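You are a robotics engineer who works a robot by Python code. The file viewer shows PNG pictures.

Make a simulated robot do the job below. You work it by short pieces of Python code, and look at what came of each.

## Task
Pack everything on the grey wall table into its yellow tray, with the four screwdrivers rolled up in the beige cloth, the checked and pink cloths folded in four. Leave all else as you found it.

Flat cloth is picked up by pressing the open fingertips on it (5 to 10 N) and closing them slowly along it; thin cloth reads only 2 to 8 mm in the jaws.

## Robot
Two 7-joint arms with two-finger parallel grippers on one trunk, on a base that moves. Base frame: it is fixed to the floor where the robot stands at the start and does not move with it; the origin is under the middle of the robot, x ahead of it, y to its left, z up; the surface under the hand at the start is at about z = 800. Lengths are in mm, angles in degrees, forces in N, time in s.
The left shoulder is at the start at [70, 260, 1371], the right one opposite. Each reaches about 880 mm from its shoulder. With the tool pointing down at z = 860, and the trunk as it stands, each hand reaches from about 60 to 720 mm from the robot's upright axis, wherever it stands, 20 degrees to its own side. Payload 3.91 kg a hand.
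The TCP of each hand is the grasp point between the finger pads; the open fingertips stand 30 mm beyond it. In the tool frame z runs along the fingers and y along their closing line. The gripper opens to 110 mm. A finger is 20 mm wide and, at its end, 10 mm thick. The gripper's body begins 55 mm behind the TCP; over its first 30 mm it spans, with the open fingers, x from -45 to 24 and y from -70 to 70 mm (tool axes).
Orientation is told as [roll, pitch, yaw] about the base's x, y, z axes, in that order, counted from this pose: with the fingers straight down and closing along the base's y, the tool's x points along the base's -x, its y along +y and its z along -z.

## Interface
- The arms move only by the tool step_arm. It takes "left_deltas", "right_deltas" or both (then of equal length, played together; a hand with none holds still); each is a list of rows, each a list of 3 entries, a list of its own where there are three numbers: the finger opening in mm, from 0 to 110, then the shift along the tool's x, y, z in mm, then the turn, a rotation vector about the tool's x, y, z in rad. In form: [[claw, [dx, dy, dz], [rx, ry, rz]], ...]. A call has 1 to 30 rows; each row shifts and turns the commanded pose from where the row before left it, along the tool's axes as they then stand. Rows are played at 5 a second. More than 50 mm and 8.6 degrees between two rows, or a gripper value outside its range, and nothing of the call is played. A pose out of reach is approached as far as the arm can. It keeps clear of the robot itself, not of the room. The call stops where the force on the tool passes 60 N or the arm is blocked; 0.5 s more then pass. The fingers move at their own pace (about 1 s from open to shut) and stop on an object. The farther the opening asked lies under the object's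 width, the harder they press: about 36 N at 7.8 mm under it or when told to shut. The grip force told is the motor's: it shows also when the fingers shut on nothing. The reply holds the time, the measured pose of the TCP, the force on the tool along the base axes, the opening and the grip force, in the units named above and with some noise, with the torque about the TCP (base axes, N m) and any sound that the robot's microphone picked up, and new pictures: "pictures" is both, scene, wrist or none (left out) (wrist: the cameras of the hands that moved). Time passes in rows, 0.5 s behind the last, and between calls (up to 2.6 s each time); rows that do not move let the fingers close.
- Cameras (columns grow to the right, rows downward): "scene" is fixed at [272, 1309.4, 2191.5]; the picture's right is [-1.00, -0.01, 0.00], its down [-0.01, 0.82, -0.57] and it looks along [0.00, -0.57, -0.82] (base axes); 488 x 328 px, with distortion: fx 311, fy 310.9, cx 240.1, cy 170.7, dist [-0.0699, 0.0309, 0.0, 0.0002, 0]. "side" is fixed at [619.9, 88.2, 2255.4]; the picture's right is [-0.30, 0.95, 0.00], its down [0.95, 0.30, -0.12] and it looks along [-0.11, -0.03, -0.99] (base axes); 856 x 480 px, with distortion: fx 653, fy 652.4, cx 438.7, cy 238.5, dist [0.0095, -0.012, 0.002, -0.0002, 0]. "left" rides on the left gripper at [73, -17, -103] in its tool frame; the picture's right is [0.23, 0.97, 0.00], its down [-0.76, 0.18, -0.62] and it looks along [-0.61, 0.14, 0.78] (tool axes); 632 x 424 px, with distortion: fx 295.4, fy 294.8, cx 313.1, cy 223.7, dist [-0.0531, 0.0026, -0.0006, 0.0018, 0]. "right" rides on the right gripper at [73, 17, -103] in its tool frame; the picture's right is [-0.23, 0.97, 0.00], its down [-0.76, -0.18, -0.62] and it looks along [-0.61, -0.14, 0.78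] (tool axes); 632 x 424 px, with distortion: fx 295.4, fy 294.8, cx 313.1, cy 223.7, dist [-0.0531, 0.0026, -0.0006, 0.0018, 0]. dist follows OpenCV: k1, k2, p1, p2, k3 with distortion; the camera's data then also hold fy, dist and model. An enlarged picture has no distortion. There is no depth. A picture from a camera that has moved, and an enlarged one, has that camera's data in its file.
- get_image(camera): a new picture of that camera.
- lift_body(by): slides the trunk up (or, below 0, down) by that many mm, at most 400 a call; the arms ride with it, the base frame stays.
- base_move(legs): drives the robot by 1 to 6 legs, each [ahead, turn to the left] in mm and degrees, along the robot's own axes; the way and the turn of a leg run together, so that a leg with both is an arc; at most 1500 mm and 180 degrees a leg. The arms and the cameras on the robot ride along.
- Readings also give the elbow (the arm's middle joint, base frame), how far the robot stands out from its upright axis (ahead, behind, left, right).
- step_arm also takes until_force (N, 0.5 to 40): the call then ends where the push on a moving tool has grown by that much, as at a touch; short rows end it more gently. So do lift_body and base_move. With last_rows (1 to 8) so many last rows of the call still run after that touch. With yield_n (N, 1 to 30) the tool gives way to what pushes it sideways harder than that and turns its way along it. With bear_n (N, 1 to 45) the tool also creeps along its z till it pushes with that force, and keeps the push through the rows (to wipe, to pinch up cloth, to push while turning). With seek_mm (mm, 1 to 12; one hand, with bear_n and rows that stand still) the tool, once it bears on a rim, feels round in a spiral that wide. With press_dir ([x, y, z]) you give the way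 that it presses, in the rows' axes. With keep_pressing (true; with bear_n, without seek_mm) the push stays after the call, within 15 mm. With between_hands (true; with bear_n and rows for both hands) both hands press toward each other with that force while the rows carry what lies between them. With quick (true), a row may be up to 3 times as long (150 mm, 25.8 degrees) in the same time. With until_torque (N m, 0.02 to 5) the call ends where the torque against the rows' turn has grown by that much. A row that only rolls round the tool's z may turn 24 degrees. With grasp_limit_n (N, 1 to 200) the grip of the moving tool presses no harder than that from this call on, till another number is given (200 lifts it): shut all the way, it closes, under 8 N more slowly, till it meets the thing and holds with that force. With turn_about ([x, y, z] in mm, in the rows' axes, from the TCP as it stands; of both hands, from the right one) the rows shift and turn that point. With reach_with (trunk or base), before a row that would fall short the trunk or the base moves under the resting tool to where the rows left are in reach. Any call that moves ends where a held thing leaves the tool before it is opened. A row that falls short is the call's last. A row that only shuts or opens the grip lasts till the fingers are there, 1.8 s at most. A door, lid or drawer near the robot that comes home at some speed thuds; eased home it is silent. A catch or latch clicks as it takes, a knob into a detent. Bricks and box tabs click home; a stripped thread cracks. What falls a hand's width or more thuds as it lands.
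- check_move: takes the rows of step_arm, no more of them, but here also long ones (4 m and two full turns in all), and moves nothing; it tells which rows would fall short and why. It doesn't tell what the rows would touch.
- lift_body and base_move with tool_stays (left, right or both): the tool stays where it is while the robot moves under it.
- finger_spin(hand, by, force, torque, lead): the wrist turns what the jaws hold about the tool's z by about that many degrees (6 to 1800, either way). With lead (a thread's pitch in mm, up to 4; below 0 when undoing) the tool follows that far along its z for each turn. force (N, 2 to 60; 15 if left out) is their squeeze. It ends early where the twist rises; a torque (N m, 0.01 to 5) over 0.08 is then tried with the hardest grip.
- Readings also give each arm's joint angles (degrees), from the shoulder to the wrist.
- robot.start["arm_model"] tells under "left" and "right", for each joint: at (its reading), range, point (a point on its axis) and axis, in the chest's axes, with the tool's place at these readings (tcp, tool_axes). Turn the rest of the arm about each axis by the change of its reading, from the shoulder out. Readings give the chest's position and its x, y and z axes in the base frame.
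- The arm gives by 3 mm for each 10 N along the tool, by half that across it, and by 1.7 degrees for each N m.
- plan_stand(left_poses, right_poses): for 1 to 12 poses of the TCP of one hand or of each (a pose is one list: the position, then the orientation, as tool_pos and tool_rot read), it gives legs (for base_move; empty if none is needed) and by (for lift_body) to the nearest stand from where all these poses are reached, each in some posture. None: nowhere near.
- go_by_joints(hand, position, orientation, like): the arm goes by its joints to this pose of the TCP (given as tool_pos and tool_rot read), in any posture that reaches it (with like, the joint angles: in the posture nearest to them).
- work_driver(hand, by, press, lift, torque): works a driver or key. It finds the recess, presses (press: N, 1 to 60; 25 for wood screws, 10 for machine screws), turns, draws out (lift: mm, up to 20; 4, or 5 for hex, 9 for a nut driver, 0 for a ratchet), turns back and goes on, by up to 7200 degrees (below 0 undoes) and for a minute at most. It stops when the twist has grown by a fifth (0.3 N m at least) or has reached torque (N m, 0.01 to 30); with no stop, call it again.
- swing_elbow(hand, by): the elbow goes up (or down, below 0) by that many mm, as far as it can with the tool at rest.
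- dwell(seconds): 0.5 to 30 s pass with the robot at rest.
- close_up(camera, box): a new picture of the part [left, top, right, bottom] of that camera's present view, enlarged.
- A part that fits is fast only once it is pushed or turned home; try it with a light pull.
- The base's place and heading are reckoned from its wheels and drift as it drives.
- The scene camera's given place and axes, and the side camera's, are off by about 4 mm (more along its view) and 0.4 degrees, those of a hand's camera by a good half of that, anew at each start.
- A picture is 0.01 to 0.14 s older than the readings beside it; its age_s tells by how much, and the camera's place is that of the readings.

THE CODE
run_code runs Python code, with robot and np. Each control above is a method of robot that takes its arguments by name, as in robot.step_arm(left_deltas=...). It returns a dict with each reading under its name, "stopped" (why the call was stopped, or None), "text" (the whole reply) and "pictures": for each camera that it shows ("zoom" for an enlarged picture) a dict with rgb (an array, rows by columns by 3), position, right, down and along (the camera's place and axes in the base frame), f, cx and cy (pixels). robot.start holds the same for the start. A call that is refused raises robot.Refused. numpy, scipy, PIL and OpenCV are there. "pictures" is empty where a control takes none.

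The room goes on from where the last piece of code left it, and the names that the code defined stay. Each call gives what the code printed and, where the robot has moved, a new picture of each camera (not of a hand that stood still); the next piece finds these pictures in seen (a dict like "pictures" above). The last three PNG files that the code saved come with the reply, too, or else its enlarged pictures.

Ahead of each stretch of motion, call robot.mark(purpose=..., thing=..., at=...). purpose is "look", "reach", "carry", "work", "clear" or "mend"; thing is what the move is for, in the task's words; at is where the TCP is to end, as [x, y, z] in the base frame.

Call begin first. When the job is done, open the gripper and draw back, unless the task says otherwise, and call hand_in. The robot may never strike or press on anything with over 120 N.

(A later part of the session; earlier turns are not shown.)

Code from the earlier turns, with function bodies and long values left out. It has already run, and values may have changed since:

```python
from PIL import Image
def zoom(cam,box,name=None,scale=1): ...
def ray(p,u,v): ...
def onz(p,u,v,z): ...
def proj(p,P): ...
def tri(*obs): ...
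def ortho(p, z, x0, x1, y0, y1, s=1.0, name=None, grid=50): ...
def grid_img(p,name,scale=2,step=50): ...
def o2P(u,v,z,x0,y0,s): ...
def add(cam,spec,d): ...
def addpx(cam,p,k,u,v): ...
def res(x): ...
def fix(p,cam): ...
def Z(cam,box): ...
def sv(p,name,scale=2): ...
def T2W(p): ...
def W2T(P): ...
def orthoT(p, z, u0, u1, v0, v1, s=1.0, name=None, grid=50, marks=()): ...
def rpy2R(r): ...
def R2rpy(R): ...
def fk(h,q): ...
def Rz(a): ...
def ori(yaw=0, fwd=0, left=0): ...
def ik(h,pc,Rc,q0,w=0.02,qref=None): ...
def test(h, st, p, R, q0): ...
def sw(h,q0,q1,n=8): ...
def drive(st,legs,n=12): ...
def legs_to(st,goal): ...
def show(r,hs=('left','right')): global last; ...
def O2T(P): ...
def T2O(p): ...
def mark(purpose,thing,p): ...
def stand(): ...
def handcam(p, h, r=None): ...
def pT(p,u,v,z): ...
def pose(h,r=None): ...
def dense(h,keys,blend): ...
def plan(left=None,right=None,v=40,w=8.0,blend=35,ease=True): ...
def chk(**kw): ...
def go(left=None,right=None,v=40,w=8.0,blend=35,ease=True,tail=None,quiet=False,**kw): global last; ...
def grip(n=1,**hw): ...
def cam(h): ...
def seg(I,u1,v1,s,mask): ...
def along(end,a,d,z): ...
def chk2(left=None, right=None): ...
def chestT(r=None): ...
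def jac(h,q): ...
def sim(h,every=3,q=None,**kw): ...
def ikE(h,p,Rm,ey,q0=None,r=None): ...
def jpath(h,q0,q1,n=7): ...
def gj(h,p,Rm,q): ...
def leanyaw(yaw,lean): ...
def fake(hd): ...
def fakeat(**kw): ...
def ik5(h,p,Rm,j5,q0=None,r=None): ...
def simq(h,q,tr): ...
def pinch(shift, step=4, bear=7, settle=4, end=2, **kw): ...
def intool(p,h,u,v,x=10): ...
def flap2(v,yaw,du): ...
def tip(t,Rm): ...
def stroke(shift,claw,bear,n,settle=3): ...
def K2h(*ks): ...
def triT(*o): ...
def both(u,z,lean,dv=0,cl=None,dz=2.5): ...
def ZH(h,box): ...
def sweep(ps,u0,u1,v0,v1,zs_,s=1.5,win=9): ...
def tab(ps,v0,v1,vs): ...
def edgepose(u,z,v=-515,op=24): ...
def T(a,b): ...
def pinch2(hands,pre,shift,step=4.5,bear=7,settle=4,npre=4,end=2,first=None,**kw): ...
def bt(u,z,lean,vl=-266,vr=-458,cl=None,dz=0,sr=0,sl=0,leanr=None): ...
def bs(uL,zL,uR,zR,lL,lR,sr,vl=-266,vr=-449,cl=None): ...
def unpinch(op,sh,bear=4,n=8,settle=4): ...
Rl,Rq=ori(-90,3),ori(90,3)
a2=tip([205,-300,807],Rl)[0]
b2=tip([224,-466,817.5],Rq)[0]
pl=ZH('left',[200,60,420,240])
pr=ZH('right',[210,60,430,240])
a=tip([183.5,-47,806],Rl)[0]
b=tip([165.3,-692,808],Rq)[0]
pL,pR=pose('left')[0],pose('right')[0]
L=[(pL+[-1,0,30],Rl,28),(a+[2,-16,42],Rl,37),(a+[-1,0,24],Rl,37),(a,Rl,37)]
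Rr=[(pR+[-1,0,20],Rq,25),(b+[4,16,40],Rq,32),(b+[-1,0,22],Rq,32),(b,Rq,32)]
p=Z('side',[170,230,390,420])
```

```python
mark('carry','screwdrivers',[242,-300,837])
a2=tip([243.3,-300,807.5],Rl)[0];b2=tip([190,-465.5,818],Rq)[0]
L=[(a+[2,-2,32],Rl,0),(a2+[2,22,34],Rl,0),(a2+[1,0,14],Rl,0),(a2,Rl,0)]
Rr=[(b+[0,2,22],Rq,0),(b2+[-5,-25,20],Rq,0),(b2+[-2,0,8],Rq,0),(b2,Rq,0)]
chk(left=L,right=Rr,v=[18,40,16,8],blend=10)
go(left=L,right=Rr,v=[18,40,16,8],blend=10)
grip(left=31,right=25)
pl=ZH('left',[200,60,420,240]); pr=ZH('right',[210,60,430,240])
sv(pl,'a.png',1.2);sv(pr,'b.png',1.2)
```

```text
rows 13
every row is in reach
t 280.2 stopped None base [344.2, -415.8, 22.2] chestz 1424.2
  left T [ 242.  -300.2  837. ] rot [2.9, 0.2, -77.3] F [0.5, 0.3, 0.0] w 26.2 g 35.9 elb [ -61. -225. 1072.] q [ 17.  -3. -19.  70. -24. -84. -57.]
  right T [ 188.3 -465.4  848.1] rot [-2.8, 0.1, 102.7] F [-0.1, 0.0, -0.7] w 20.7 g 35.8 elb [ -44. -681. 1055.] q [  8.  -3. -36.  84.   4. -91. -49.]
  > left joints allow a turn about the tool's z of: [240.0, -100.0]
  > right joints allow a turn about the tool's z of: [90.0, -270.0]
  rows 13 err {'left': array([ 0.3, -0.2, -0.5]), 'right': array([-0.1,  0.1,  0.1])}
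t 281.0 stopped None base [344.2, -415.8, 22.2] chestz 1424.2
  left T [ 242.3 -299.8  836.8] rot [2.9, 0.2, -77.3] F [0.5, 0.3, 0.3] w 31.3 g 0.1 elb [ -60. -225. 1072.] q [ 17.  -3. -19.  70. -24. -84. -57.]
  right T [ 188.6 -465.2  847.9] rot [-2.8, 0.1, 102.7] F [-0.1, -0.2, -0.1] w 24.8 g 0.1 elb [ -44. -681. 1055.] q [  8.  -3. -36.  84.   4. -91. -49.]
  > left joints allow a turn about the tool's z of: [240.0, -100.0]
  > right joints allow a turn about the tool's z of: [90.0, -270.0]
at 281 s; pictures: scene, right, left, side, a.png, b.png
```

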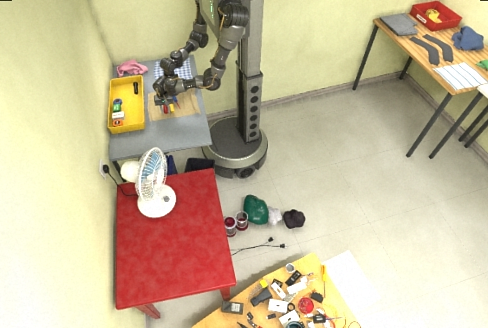

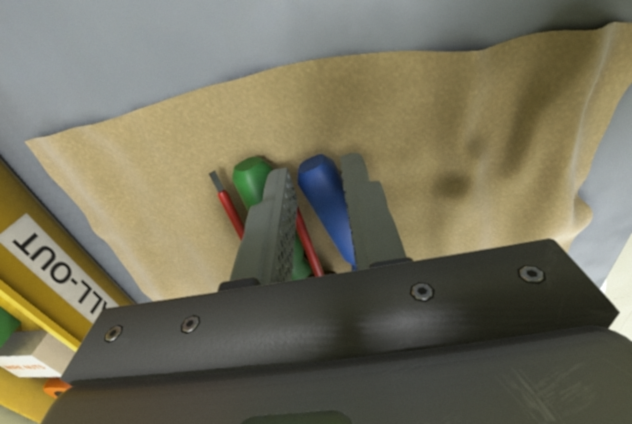

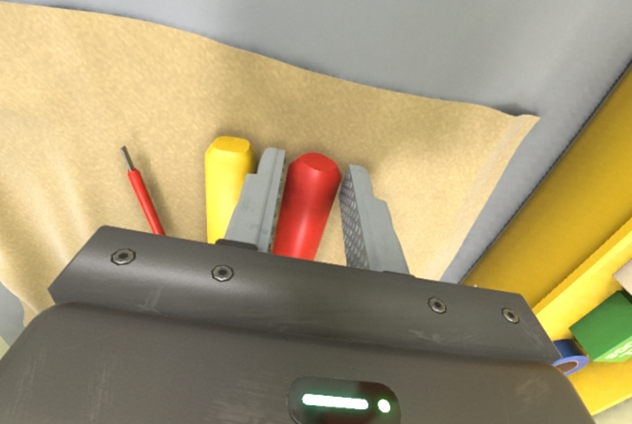

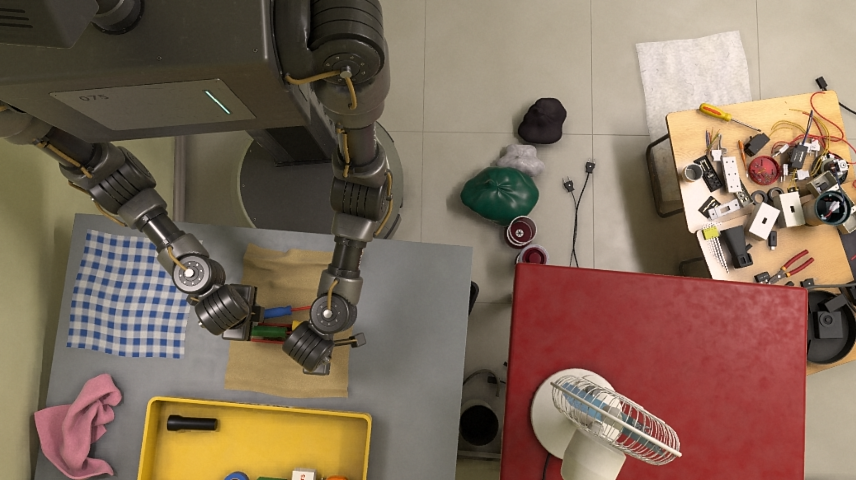

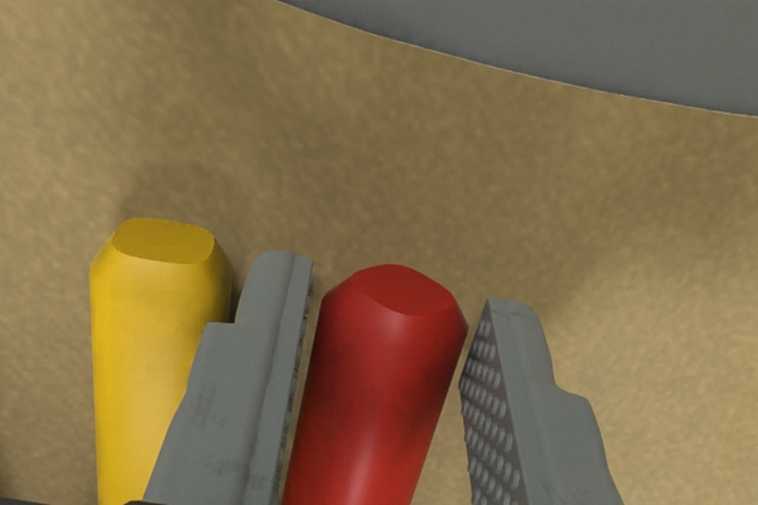

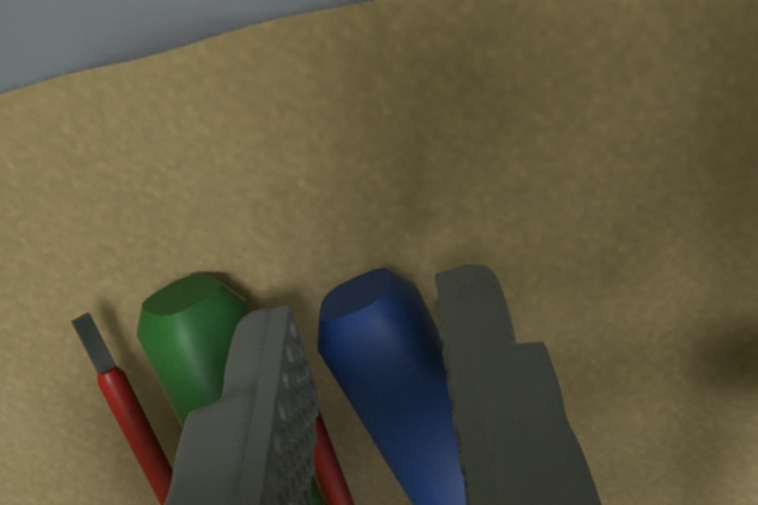

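```python
mark('work','screwdrivers',[218,-325,836])
pL,pR=pose('left')[0],pose('right')[0]
Rl,Rq=ori(-90,0),ori(90,0)
L=[(pL+[0,0,27],ori(-90,2),31),(np.array([214,-322,868.]),Rl,104),(np.array([213,-324,862.]),Rl,106)]
Rr=[(pR+[0,0,16],ori(90,2),25),(np.array([210,-458,868.]),Rq,88),(np.array([211,-458,862.]),Rq,90)]
chk(left=L,right=Rr,v=16,blend=8)
go(left=L,right=Rr,v=16,blend=8,tail=[{'left':106,'right':90}])
pl=cam('left');pr=cam('right')
a=orthoT(pl,811,150,280,-380,-260,5,None,grid=10);b=orthoT(pr,811,150,280,-510,-390,5,None,grid=10)
I=Image.new('RGB',(a.width+b.width,a.height));I.paste(a,(0,0));I.paste(b,(a.width,0));I.save('a.png')
```

```text
rows 6
every row is in reach
t 282.6 stopped None base [344.2, -415.8, 22.2] chestz 1424.2
  left T [ 212.7 -324.4  862.3] rot [0.0, 0.4, -77.2] F [0.3, 0.4, 0.2] w 105.4 g 0.0 elb [ -82. -247. 1065.] q [ 13.  -6. -18.  79. -26. -94. -56.]
  right T [ 210.7 -458.3  862.3] rot [-0.3, -0.2, 102.7] F [0.3, 0.0, -0.4] w 90.4 g 0.1 elb [ -28. -660. 1062.] q [ 11.  -6. -31.  81.   3. -94. -52.]
  > left joints allow a turn about the tool's z of: [170.0, -160.0]
  > right joints allow a turn about the tool's z of: [70.0, -200.0]
  rows 7 err {'left': array([-0.3, -0.4,  0.3]), 'right': array([-0.3, -0.3,  0.3])}
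at 283 s; pictures: scene, right, left, side, a.png
```

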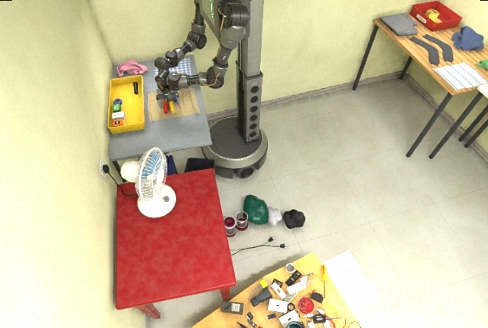

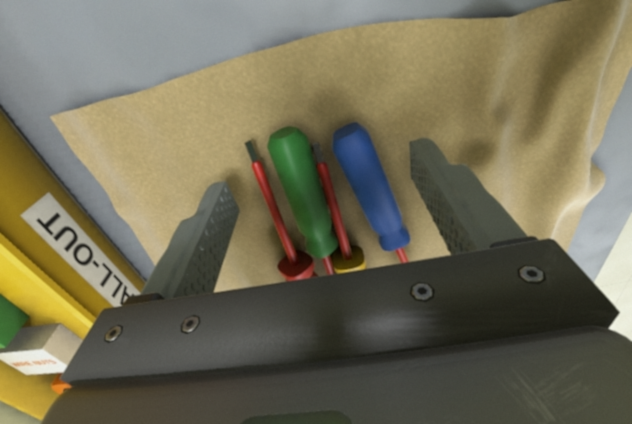

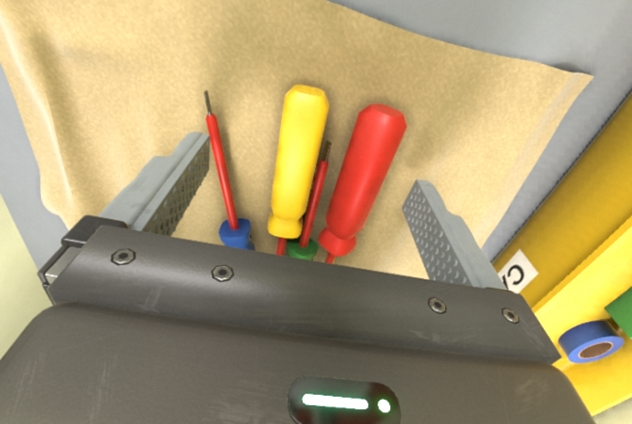

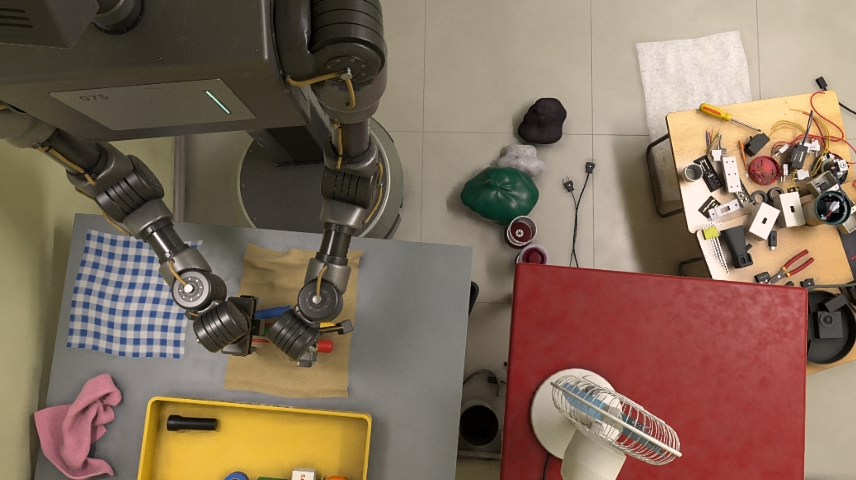

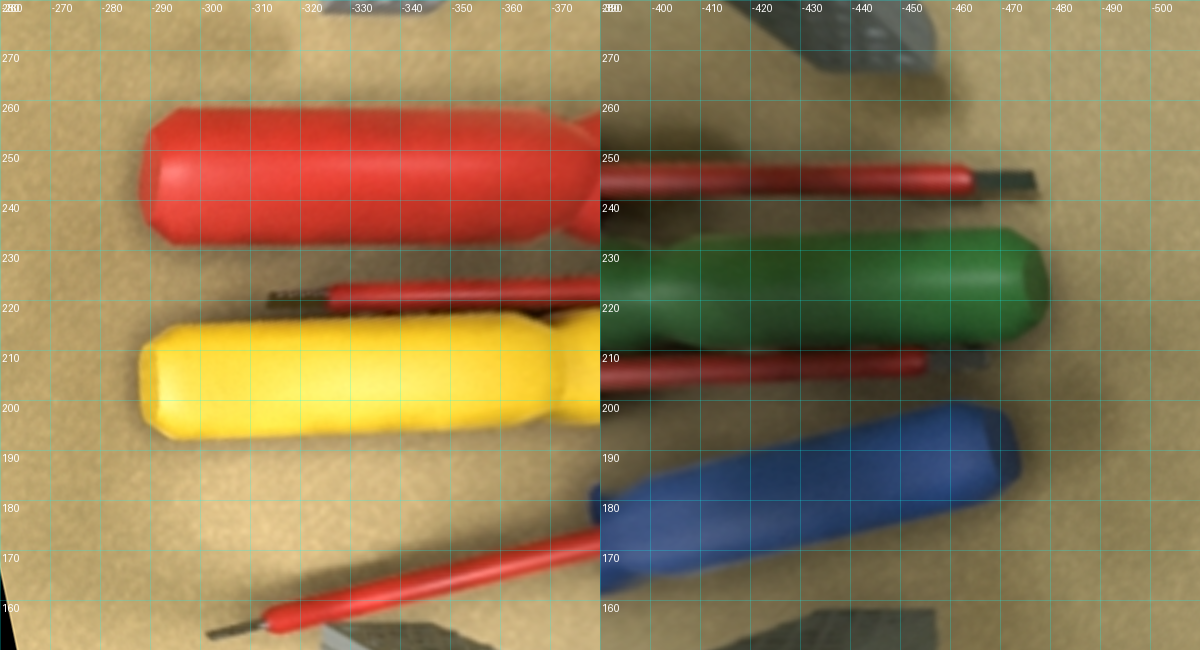

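```python
L=[(np.array([210,-350,858.]),Rl,108),(np.array([210,-351,836.]),Rl,108),(np.array([219.5,-351,835.5]),Rl,65.5)]
Rr=[(np.array([211,-464,858.]),Rq,90),(np.array([211,-464,836.]),Rq,90),(np.array([212.3,-464,835.5]),Rq,61.5)]
chk(left=L,right=Rr,v=[14,12,1.6],blend=3)
```

```text
rows 11
every row is in reach
at 283 s; pictures: scene, side
```

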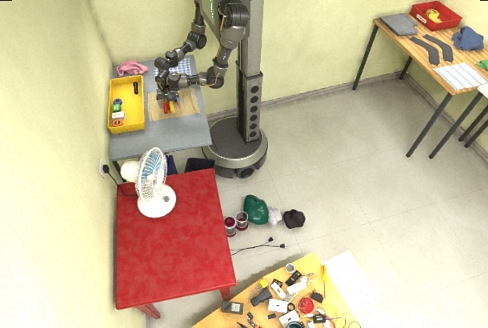

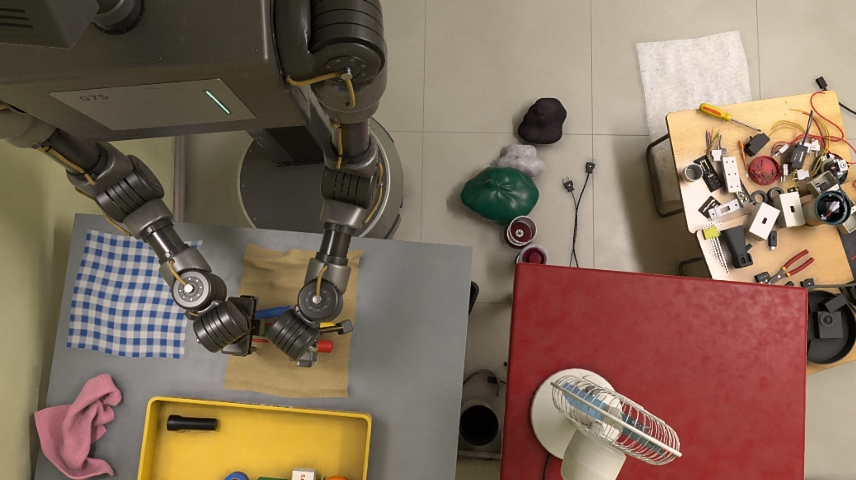

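```python
go(left=L,right=Rr,v=[14,12,1.6],blend=3,tail=[{'left':65.5,'right':61.5}])
pl=cam('left');pr=cam('right')
a=orthoT(pl,811,150,280,-380,-260,5,None,grid=10);b=orthoT(pr,811,150,280,-510,-390,5,None,grid=10)
I=Image.new('RGB',(a.width+b.width,a.height));I.paste(a,(0,0));I.paste(b,(a.width,0));I.save('a.png')
```

```text
t 285.6 stopped None base [344.2, -415.8, 22.2] chestz 1424.2
  left T [ 219.9 -351.5  835.1] rot [0.0, -0.5, -77.2] F [0.0, 0.3, 0.2] w 65.6 g 0.3 elb [ -67. -250. 1071.] q [ 16.  -6. -23.  70. -23. -87. -53.]
  right T [ 211.9 -464.   835.2] rot [0.4, 0.2, 102.7] F [-0.2, 0.0, -0.6] w 60.2 g 0.1 elb [ -25. -659. 1063.] q [ 11.  -7. -29.  76.   2. -89. -52.]
  > left joints allow a turn about the tool's z of: [180.0, -60.0]
  > right joints allow a turn about the tool's z of: [30.0, -270.0]
  rows 12 err {'left': array([ 0.4, -0.5, -0.4]), 'right': array([-0.4,  0. , -0.3])}
at 286 s; pictures: scene, right, left, side, a.png
```

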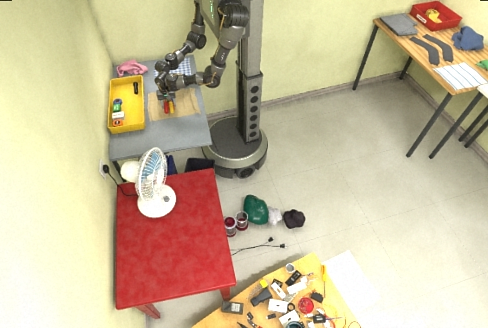

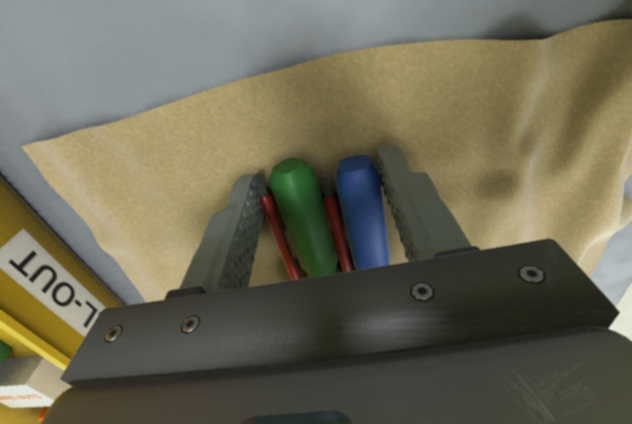

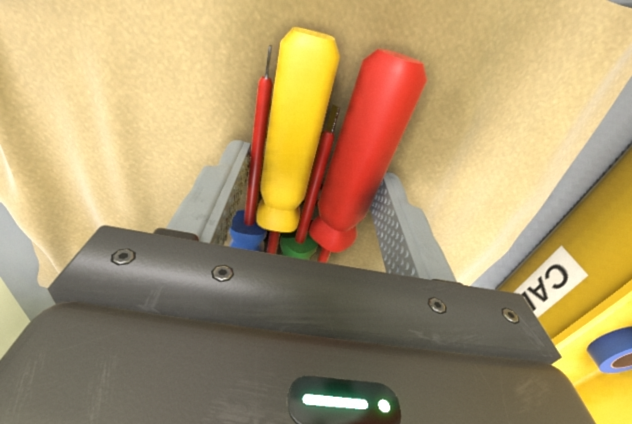

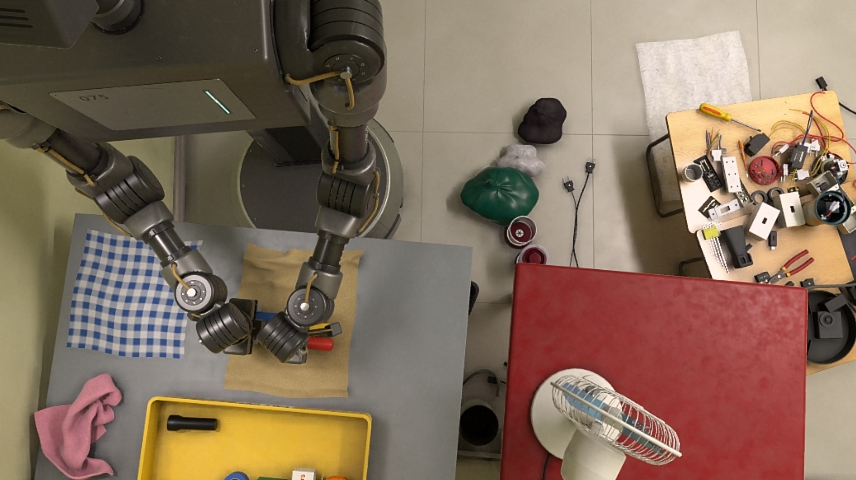

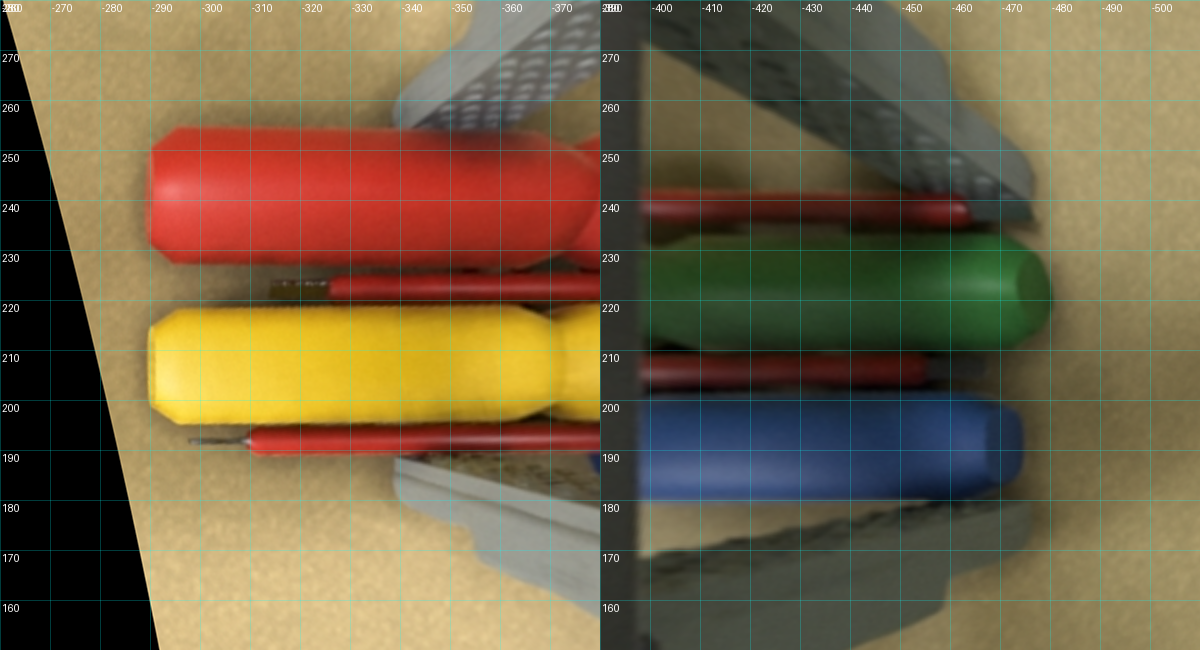

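```python
mark('reach','beige cloth',[333,-268,832])
pL,pR=pose('left')[0],pose('right')[0]
L=[(pL+[0,0,8],Rl,72),(pL+[2,4,34],Rl,72),(np.array([325,-270,866.]),Rl,29),(np.array([332,-268,848.]),Rl,29)]
Rr=[(pR+[0,0,8],Rq,68),(pR+[2,-2,34],Rq,68),(np.array([327,-492,866.]),Rq,29),(np.array([334,-493,848.]),Rq,29)]
al=dict(left=L+[(np.array([332,-268,830.]),Rl,29)],right=Rr+[(np.array([334,-493,830.]),Rq,29)])
sim('left',**al);sim('right',**al);chk(**al)
```

```text
0 [ 220. -351.  835.] [ 16.  -6. -23.  70. -23. -87. -53.] elb chest [ 200.  209. -353.] T [ -66. -249. 1072.]
3 [ 277. -306.  867.] [ 24.  -6. -15.  65. -25. -89. -58.] elb chest [ 248.  210. -332.] T [ -19. -239. 1093.]
6 [ 332. -268.  830.] [ 38.  -5. -17.  34. -20. -71. -64.] elb chest [ 324.  215. -278.] T [  55. -221. 1146.]
0 [ 212. -464.  835.] [ 11.  -7. -29.  76.   2. -89. -52.] elb chest [ 169. -202. -362.] T [ -26. -659. 1063.]
3 [ 274. -480.  867.] [ 18.  -7. -22.  73.   0. -92. -57.] elb chest [ 210. -199. -347.] T [  14. -650. 1077.]
6 [ 334. -493.  830.] [ 28.  -9. -16.  50.  -1. -79. -61.] elb chest [ 270. -195. -316.] T [  71. -635. 1108.]
rows 6
every row is in reach
at 286 s; pictures: scene, side
```

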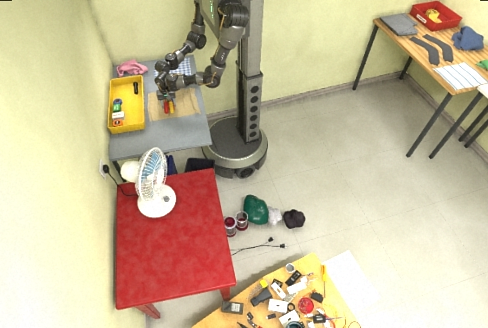

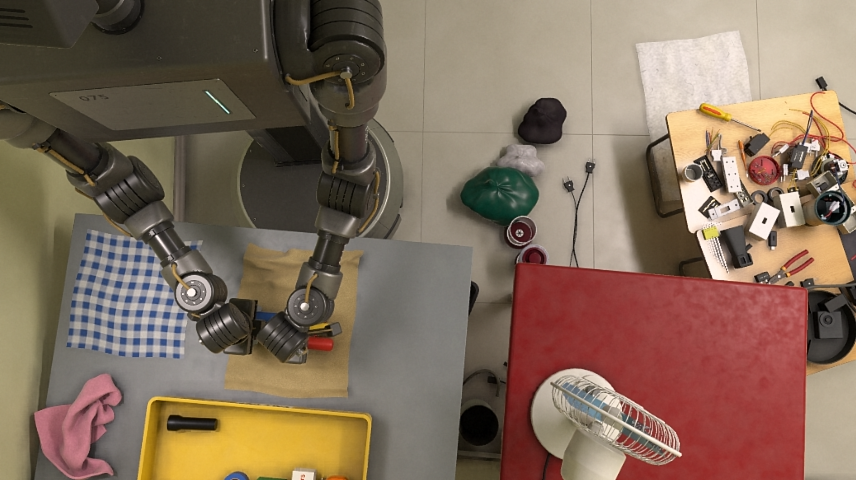

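```python
go(left=L,right=Rr,v=[5,18,32,14],blend=8)
pl=ZH('left',[200,60,440,240]);pr=ZH('right',[190,60,430,240])
a=orthoT(pl,802,290,380,-320,-230,6,None,grid=10);b=orthoT(pr,802,290,380,-530,-440,6,None,grid=10)
I=Image.new('RGB',(a.width+b.width,a.height));I.paste(a,(0,0));I.paste(b,(a.width,0));I.save('a.png')
```

```text
t 288.1 stopped None base [344.2, -415.8, 22.2] chestz 1424.2
  left T [ 332.2 -267.5  848.6] rot [0.0, 0.0, -77.6] F [0.4, 0.2, 0.2] w 29.9 g 0.1 elb [  46. -219. 1137.] q [ 36.  -5. -16.  42. -22. -76. -63.]
  right T [ 334.1 -493.3  848.6] rot [-0.3, -0.1, 102.9] F [0.0, 0.1, -0.6] w 29.2 g 0.0 elb [  66. -640. 1103.] q [ 26.  -8. -16.  56.  -2. -83. -60.]
  > left joints allow a turn about the tool's z of: [150.0, -110.0]
  > right joints allow a turn about the tool's z of: [30.0, -250.0]
  rows 10 err {'left': array([0.2, 0.5, 0.6]), 'right': array([ 0.1, -0.3,  0.6])}
at 288 s; pictures: scene, right, left, side, a.png
```

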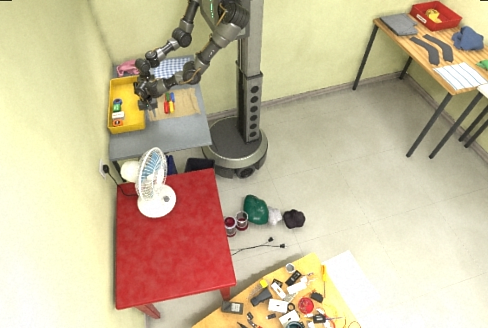

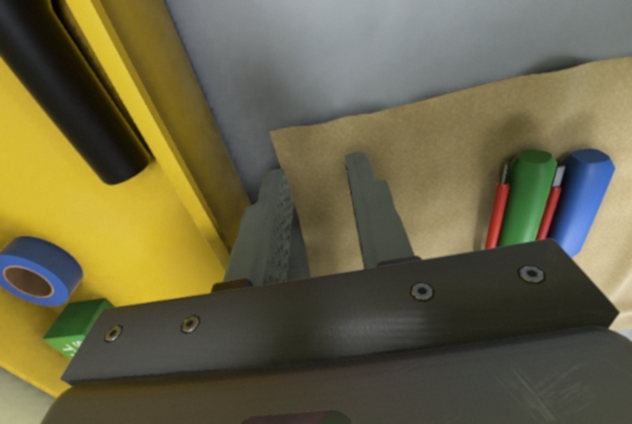

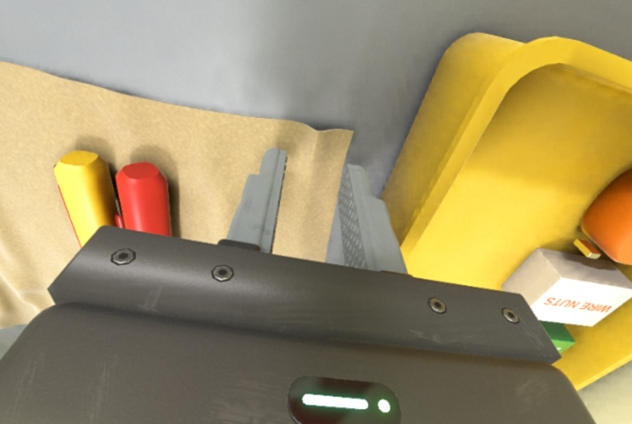

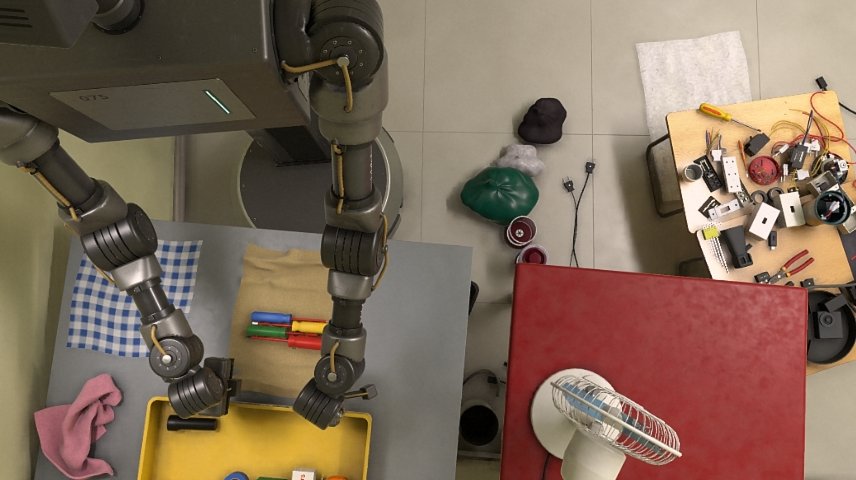

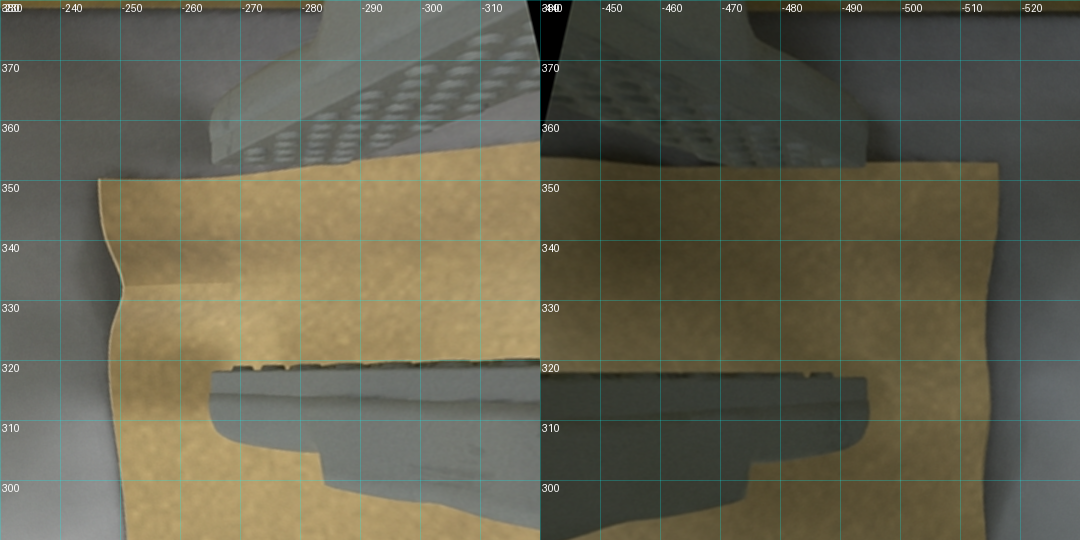

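```python
go(left=[(np.array([330.7,-268,833.5]),Rl,29)],right=[(np.array([333,-493,834.]),Rq,29)],v=10,quiet=True)
pinch({'left':(-12,0,0),'right':(-12,0,0)},step=4,bear=7,settle=4,end=3)
pl=ZH('left',[200,60,440,240]);pr=ZH('right',[190,60,430,240])
sv(pl,'a.png',1.2);sv(pr,'b.png',1.2)
```

```text
rows 3 err {'left': array([ 0.1, -0.6, -0.5]), 'right': array([0.4, 0.1, 0.2])}
t 292.3 stopped None base [344.2, -415.8, 22.2] chestz 1424.8
  left T [ 320.2 -269.3  830.8] rot [0.1, 0.2, -77.2] F [1.9, -0.5, 7.3] w 2.0 g 27.7 elb [  40. -219. 1133.] q [ 35.  -5. -17.  40. -21. -74. -62.]
  right T [ 321.8 -491.9  831.7] rot [-0.1, -0.1, 102.7] F [1.5, 0.4, 7.5] w 2.0 g 24.1 elb [  59. -636. 1101.] q [ 25.  -9. -17.  54.   1. -81. -62.]
  > left joints allow a turn about the tool's z of: [150.0, -100.0]
  > right joints allow a turn about the tool's z of: [20.0, -250.0]
at 292 s; pictures: scene, right, left, side, a.png, b.png
```

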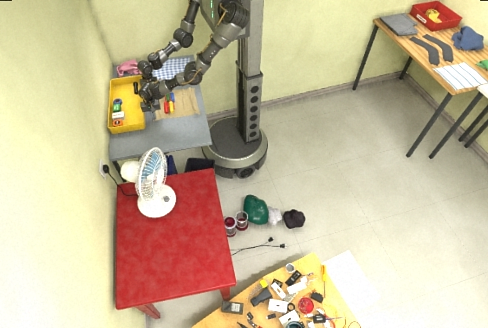

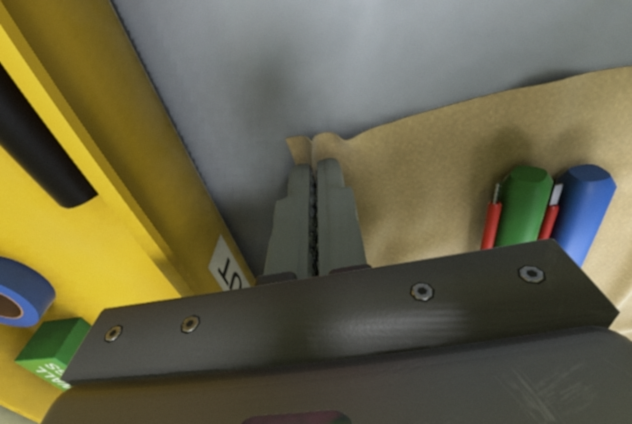

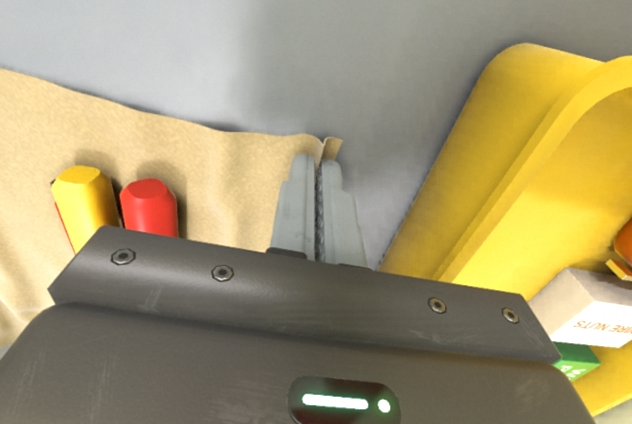

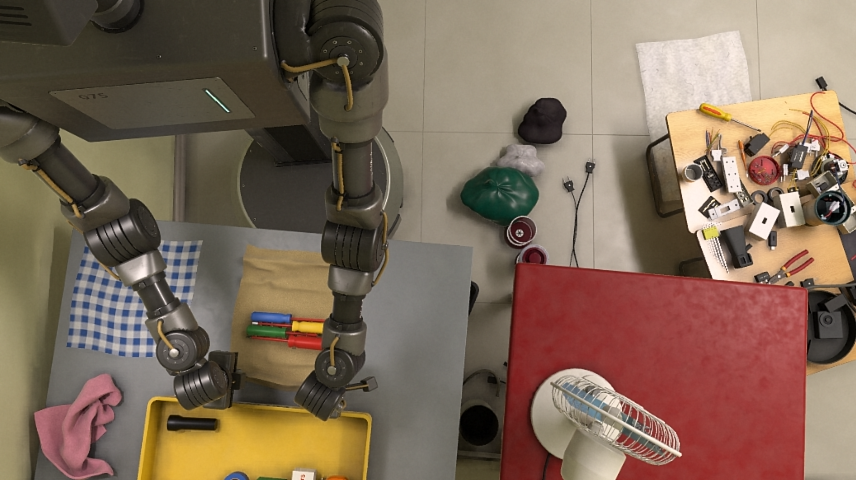

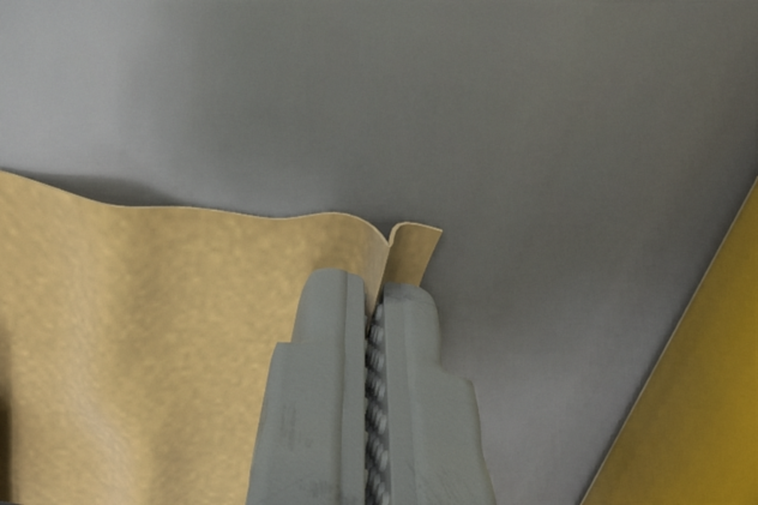

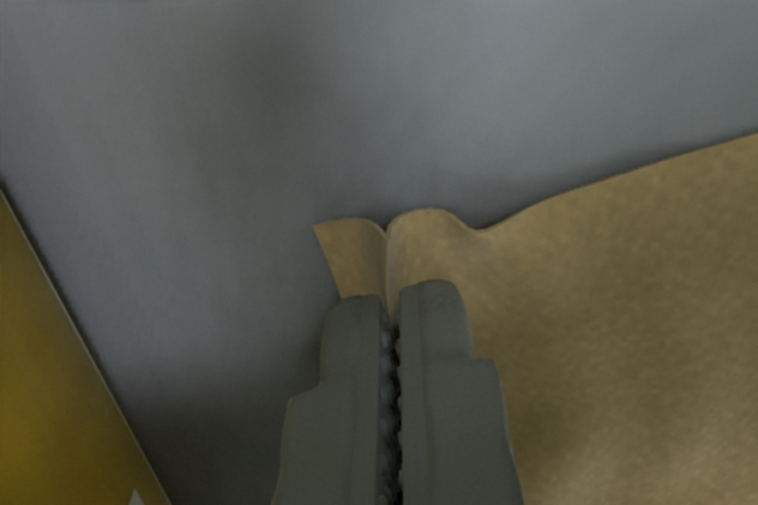

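```python
def fl(u,z,lean,cl=None,vl=-269,vr=-492,du=0):
    Rl,Rq=ori(-90,lean),ori(90,lean)
    return dict(left=(tip([u,vl,z],Rl)[0],Rl,cl),right=(tip([u+du,vr,z+0.8],Rq)[0],Rq,cl))
K=K2h(fl(317,818,2,du=1),fl(292,861,12),fl(255,875,22),fl(220,861,32),fl(196,831,40,du=-2))
sim('left',**K,v=16);sim('right',**K,v=16);chk(**K,v=16)
```

```text
0 [ 320. -269.  831.] [ 35.  -5. -17.  40. -21. -74. -62.] elb chest [ 309.  221. -292.] T [  39. -219. 1134.]
3 [ 304. -269.  865.] [ 26.  -2. -15.  63. -26. -81. -59.] elb chest [ 260.  236. -328.] T [ -13. -212. 1098.]
6 [ 271. -269.  894.] [ 15.   1. -17.  84. -27. -82. -56.] elb chest [ 199.  259. -357.] T [ -77. -200. 1068.]
9 [ 226. -269.  896.] [  8.  13. -31.  97. -17. -73. -49.] elb chest [ 149.  330. -365.] T [-138. -139. 1060.]
12 [ 190. -269.  870.] [  9.  25. -56. 100.  12. -59. -50.] elb chest [ 143.  397. -346.] T [-155.  -74. 1079.]
14 [ 177. -269.  854.] [  8.  26. -62.  97.  23. -53. -54.] elb chest [ 134.  402. -346.] T [-165.  -70. 1079.]
0 [ 322. -492.  832.] [ 25.  -9. -17.  54.   1. -81. -62.] elb chest [ 257. -194. -324.] T [  57. -636. 1101.]
3 [ 304. -492.  866.] [ 19.  -5. -24.  71.   4. -86. -60.] elb chest [ 220. -212. -345.] T [  24. -661. 1080.]
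6 [ 271. -492.  895.] [ 15.   3. -39.  88.  10. -87. -52.] elb chest [ 188. -258. -361.] T [ 1.000e+00 -7.120e+02  1.064e+03]
9 [ 226. -492.  896.] [ 19.  15. -67.  97.  21. -85. -34.] elb chest [ 205. -328. -348.] T [  30. -778. 1077.]
12 [ 189. -492.  871.] [  34.   17. -104.   95.   37.  -84.  -15.] elb chest [ 272. -339. -311.] T [  98. -777. 1114.]
14 [ 175. -492.  855.] [  39.   13. -118.   91.   44.  -84.   -8.] elb chest [ 293. -318. -302.] T [ 114. -753. 1124.]
rows 14
every row is in reach
at 292 s; pictures: scene, side
```

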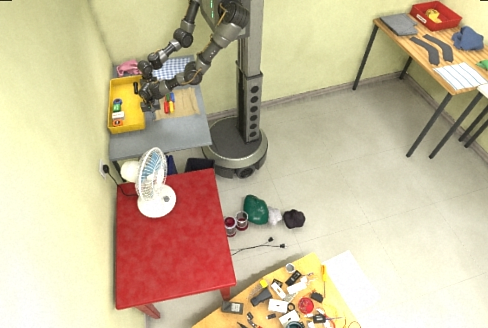

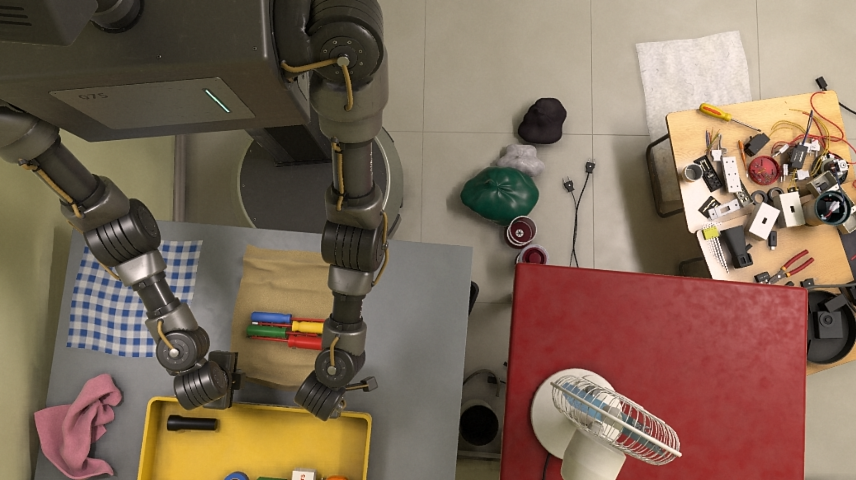

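```python
mark('work','beige cloth',[179,-269,856])
K=K2h(fl(317,818,2,du=1),fl(292,861,10),fl(255,875,19),fl(220,861,28),fl(196,831,35,du=-2))
go(**K,v=16,blend=15)
pl=cam('left');pr=cam('right')
sv(ZH('left',[180,60,460,250]),'a.png',1.3);sv(ZH('right',[170,60,450,250]),'b.png',1.3)
p=Z('side',[190,260,380,390]); orthoT(p,818,100,310,-540,-220,4,'c.png',grid=10)
```

```text
t 295.6 stopped None base [344.2, -415.8, 22.2] chestz 1424.7
  left T [ 177.1 -267.6  851.8] rot [34.9, 0.2, -77.4] F [-0.3, -0.2, 0.3] w 2.0 g 27.3 elb [-165.  -76. 1076.] q [  7.  25. -56.  98.  13. -58. -51.]
  right T [ 176.7 -492.2  853.8] rot [-34.7, 0.1, 102.5] F [0.2, 0.0, -0.2] w 2.0 g 24.0 elb [  89. -775. 1106.] q [  32.   16. -104.   93.   35.  -82.  -13.]
  > left joints allow a turn about the tool's z of: [230.0, -120.0]
  > right joints allow a turn about the tool's z of: [220.0, -300.0]
  rows 14 err {'left': array([-1.7,  1.4, -3.8]), 'right': array([-0.1, -0.2, -2.6])}
at 296 s; pictures: scene, right, left, side, a.png, b.png, c.png
```

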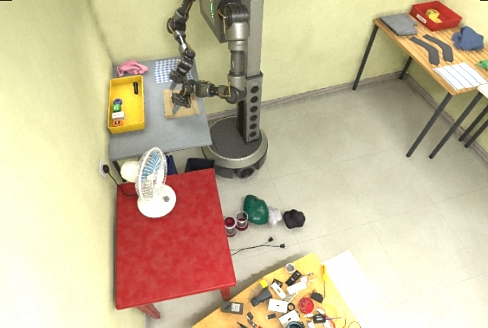

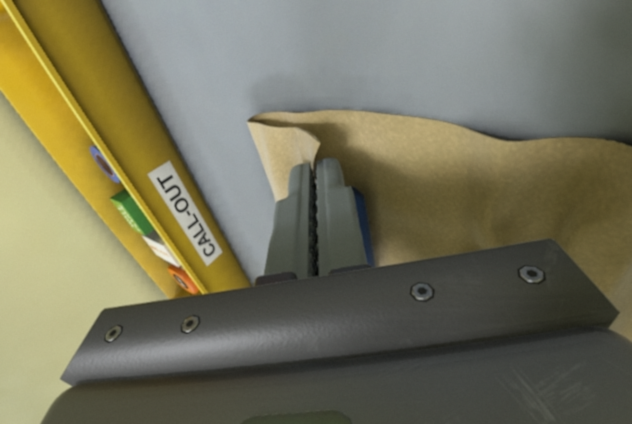

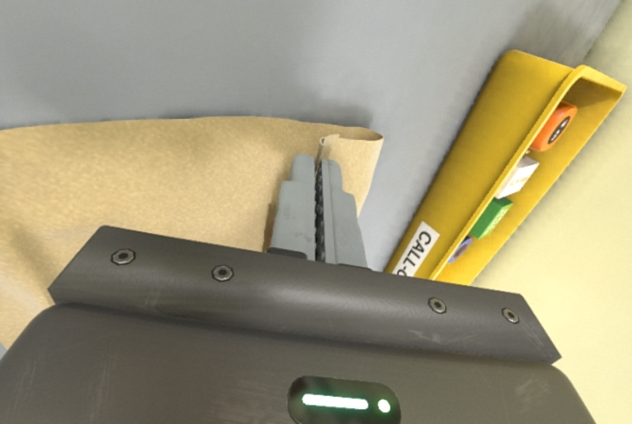

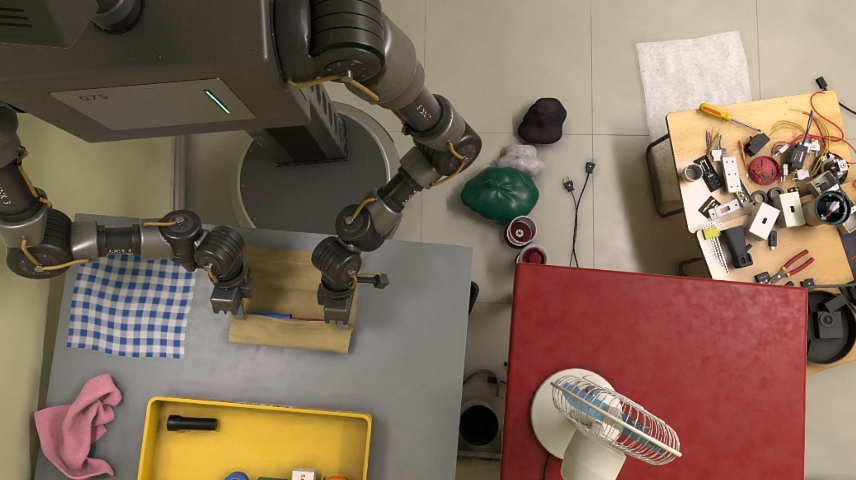

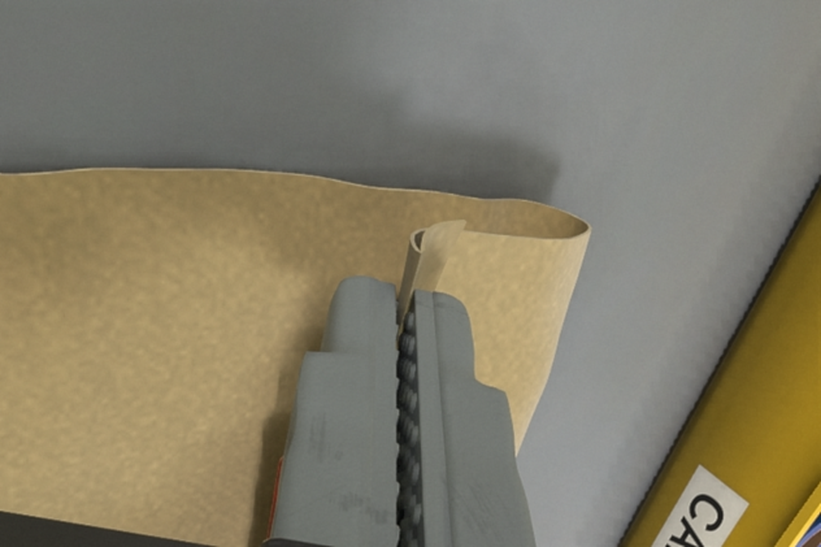

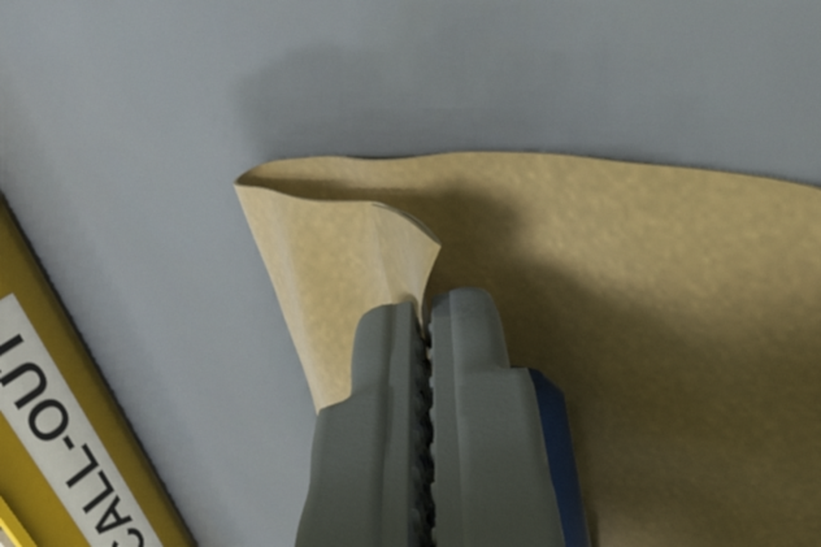

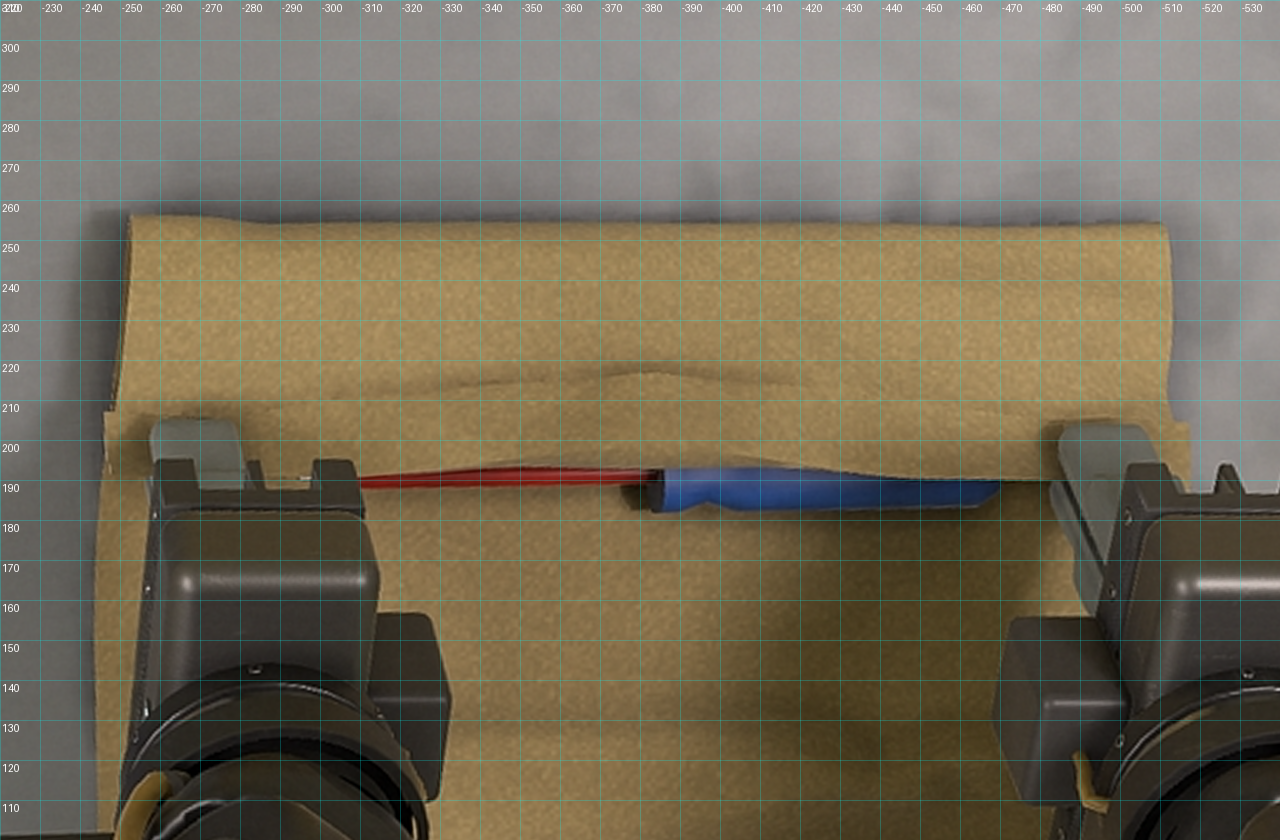

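```python
K=K2h(fl(183,824,35,du=-7,vl=-268.5))
go(**K,v=5)
p=Z('side',[190,260,380,390]); orthoT(p,818,100,310,-540,-220,4,'c.png',grid=10)
sv(Z('scene',[150,85,200,125]),'b.png',2)
```

```text
t 297.1 stopped None base [344.2, -415.8, 22.2] chestz 1424.7
  left T [ 165.7 -268.5  848.9] rot [35.0, -0.2, -77.4] F [-0.4, -0.2, 0.4] w 2.0 g 27.1 elb [-172.  -73. 1076.] q [  6.  26. -57.  99.  15. -57. -51.]
  right T [ 158.  -491.9  849.1] rot [-35.2, 0.3, 102.6] F [0.1, 0.3, -0.5] w 2.0 g 23.9 elb [  95. -767. 1110.] q [  34.   15. -110.   93.   38.  -84.  -10.]
  > left joints allow a turn about the tool's z of: [220.0, -120.0]
  > right joints allow a turn about the tool's z of: [250.0, -300.0]
  rows 5 err {'left': array([-0.1,  0. ,  0.3]), 'right': array([-0.8,  0.1, -0.3])}
at 297 s; pictures: scene, right, left, side, c.png, b.png
```

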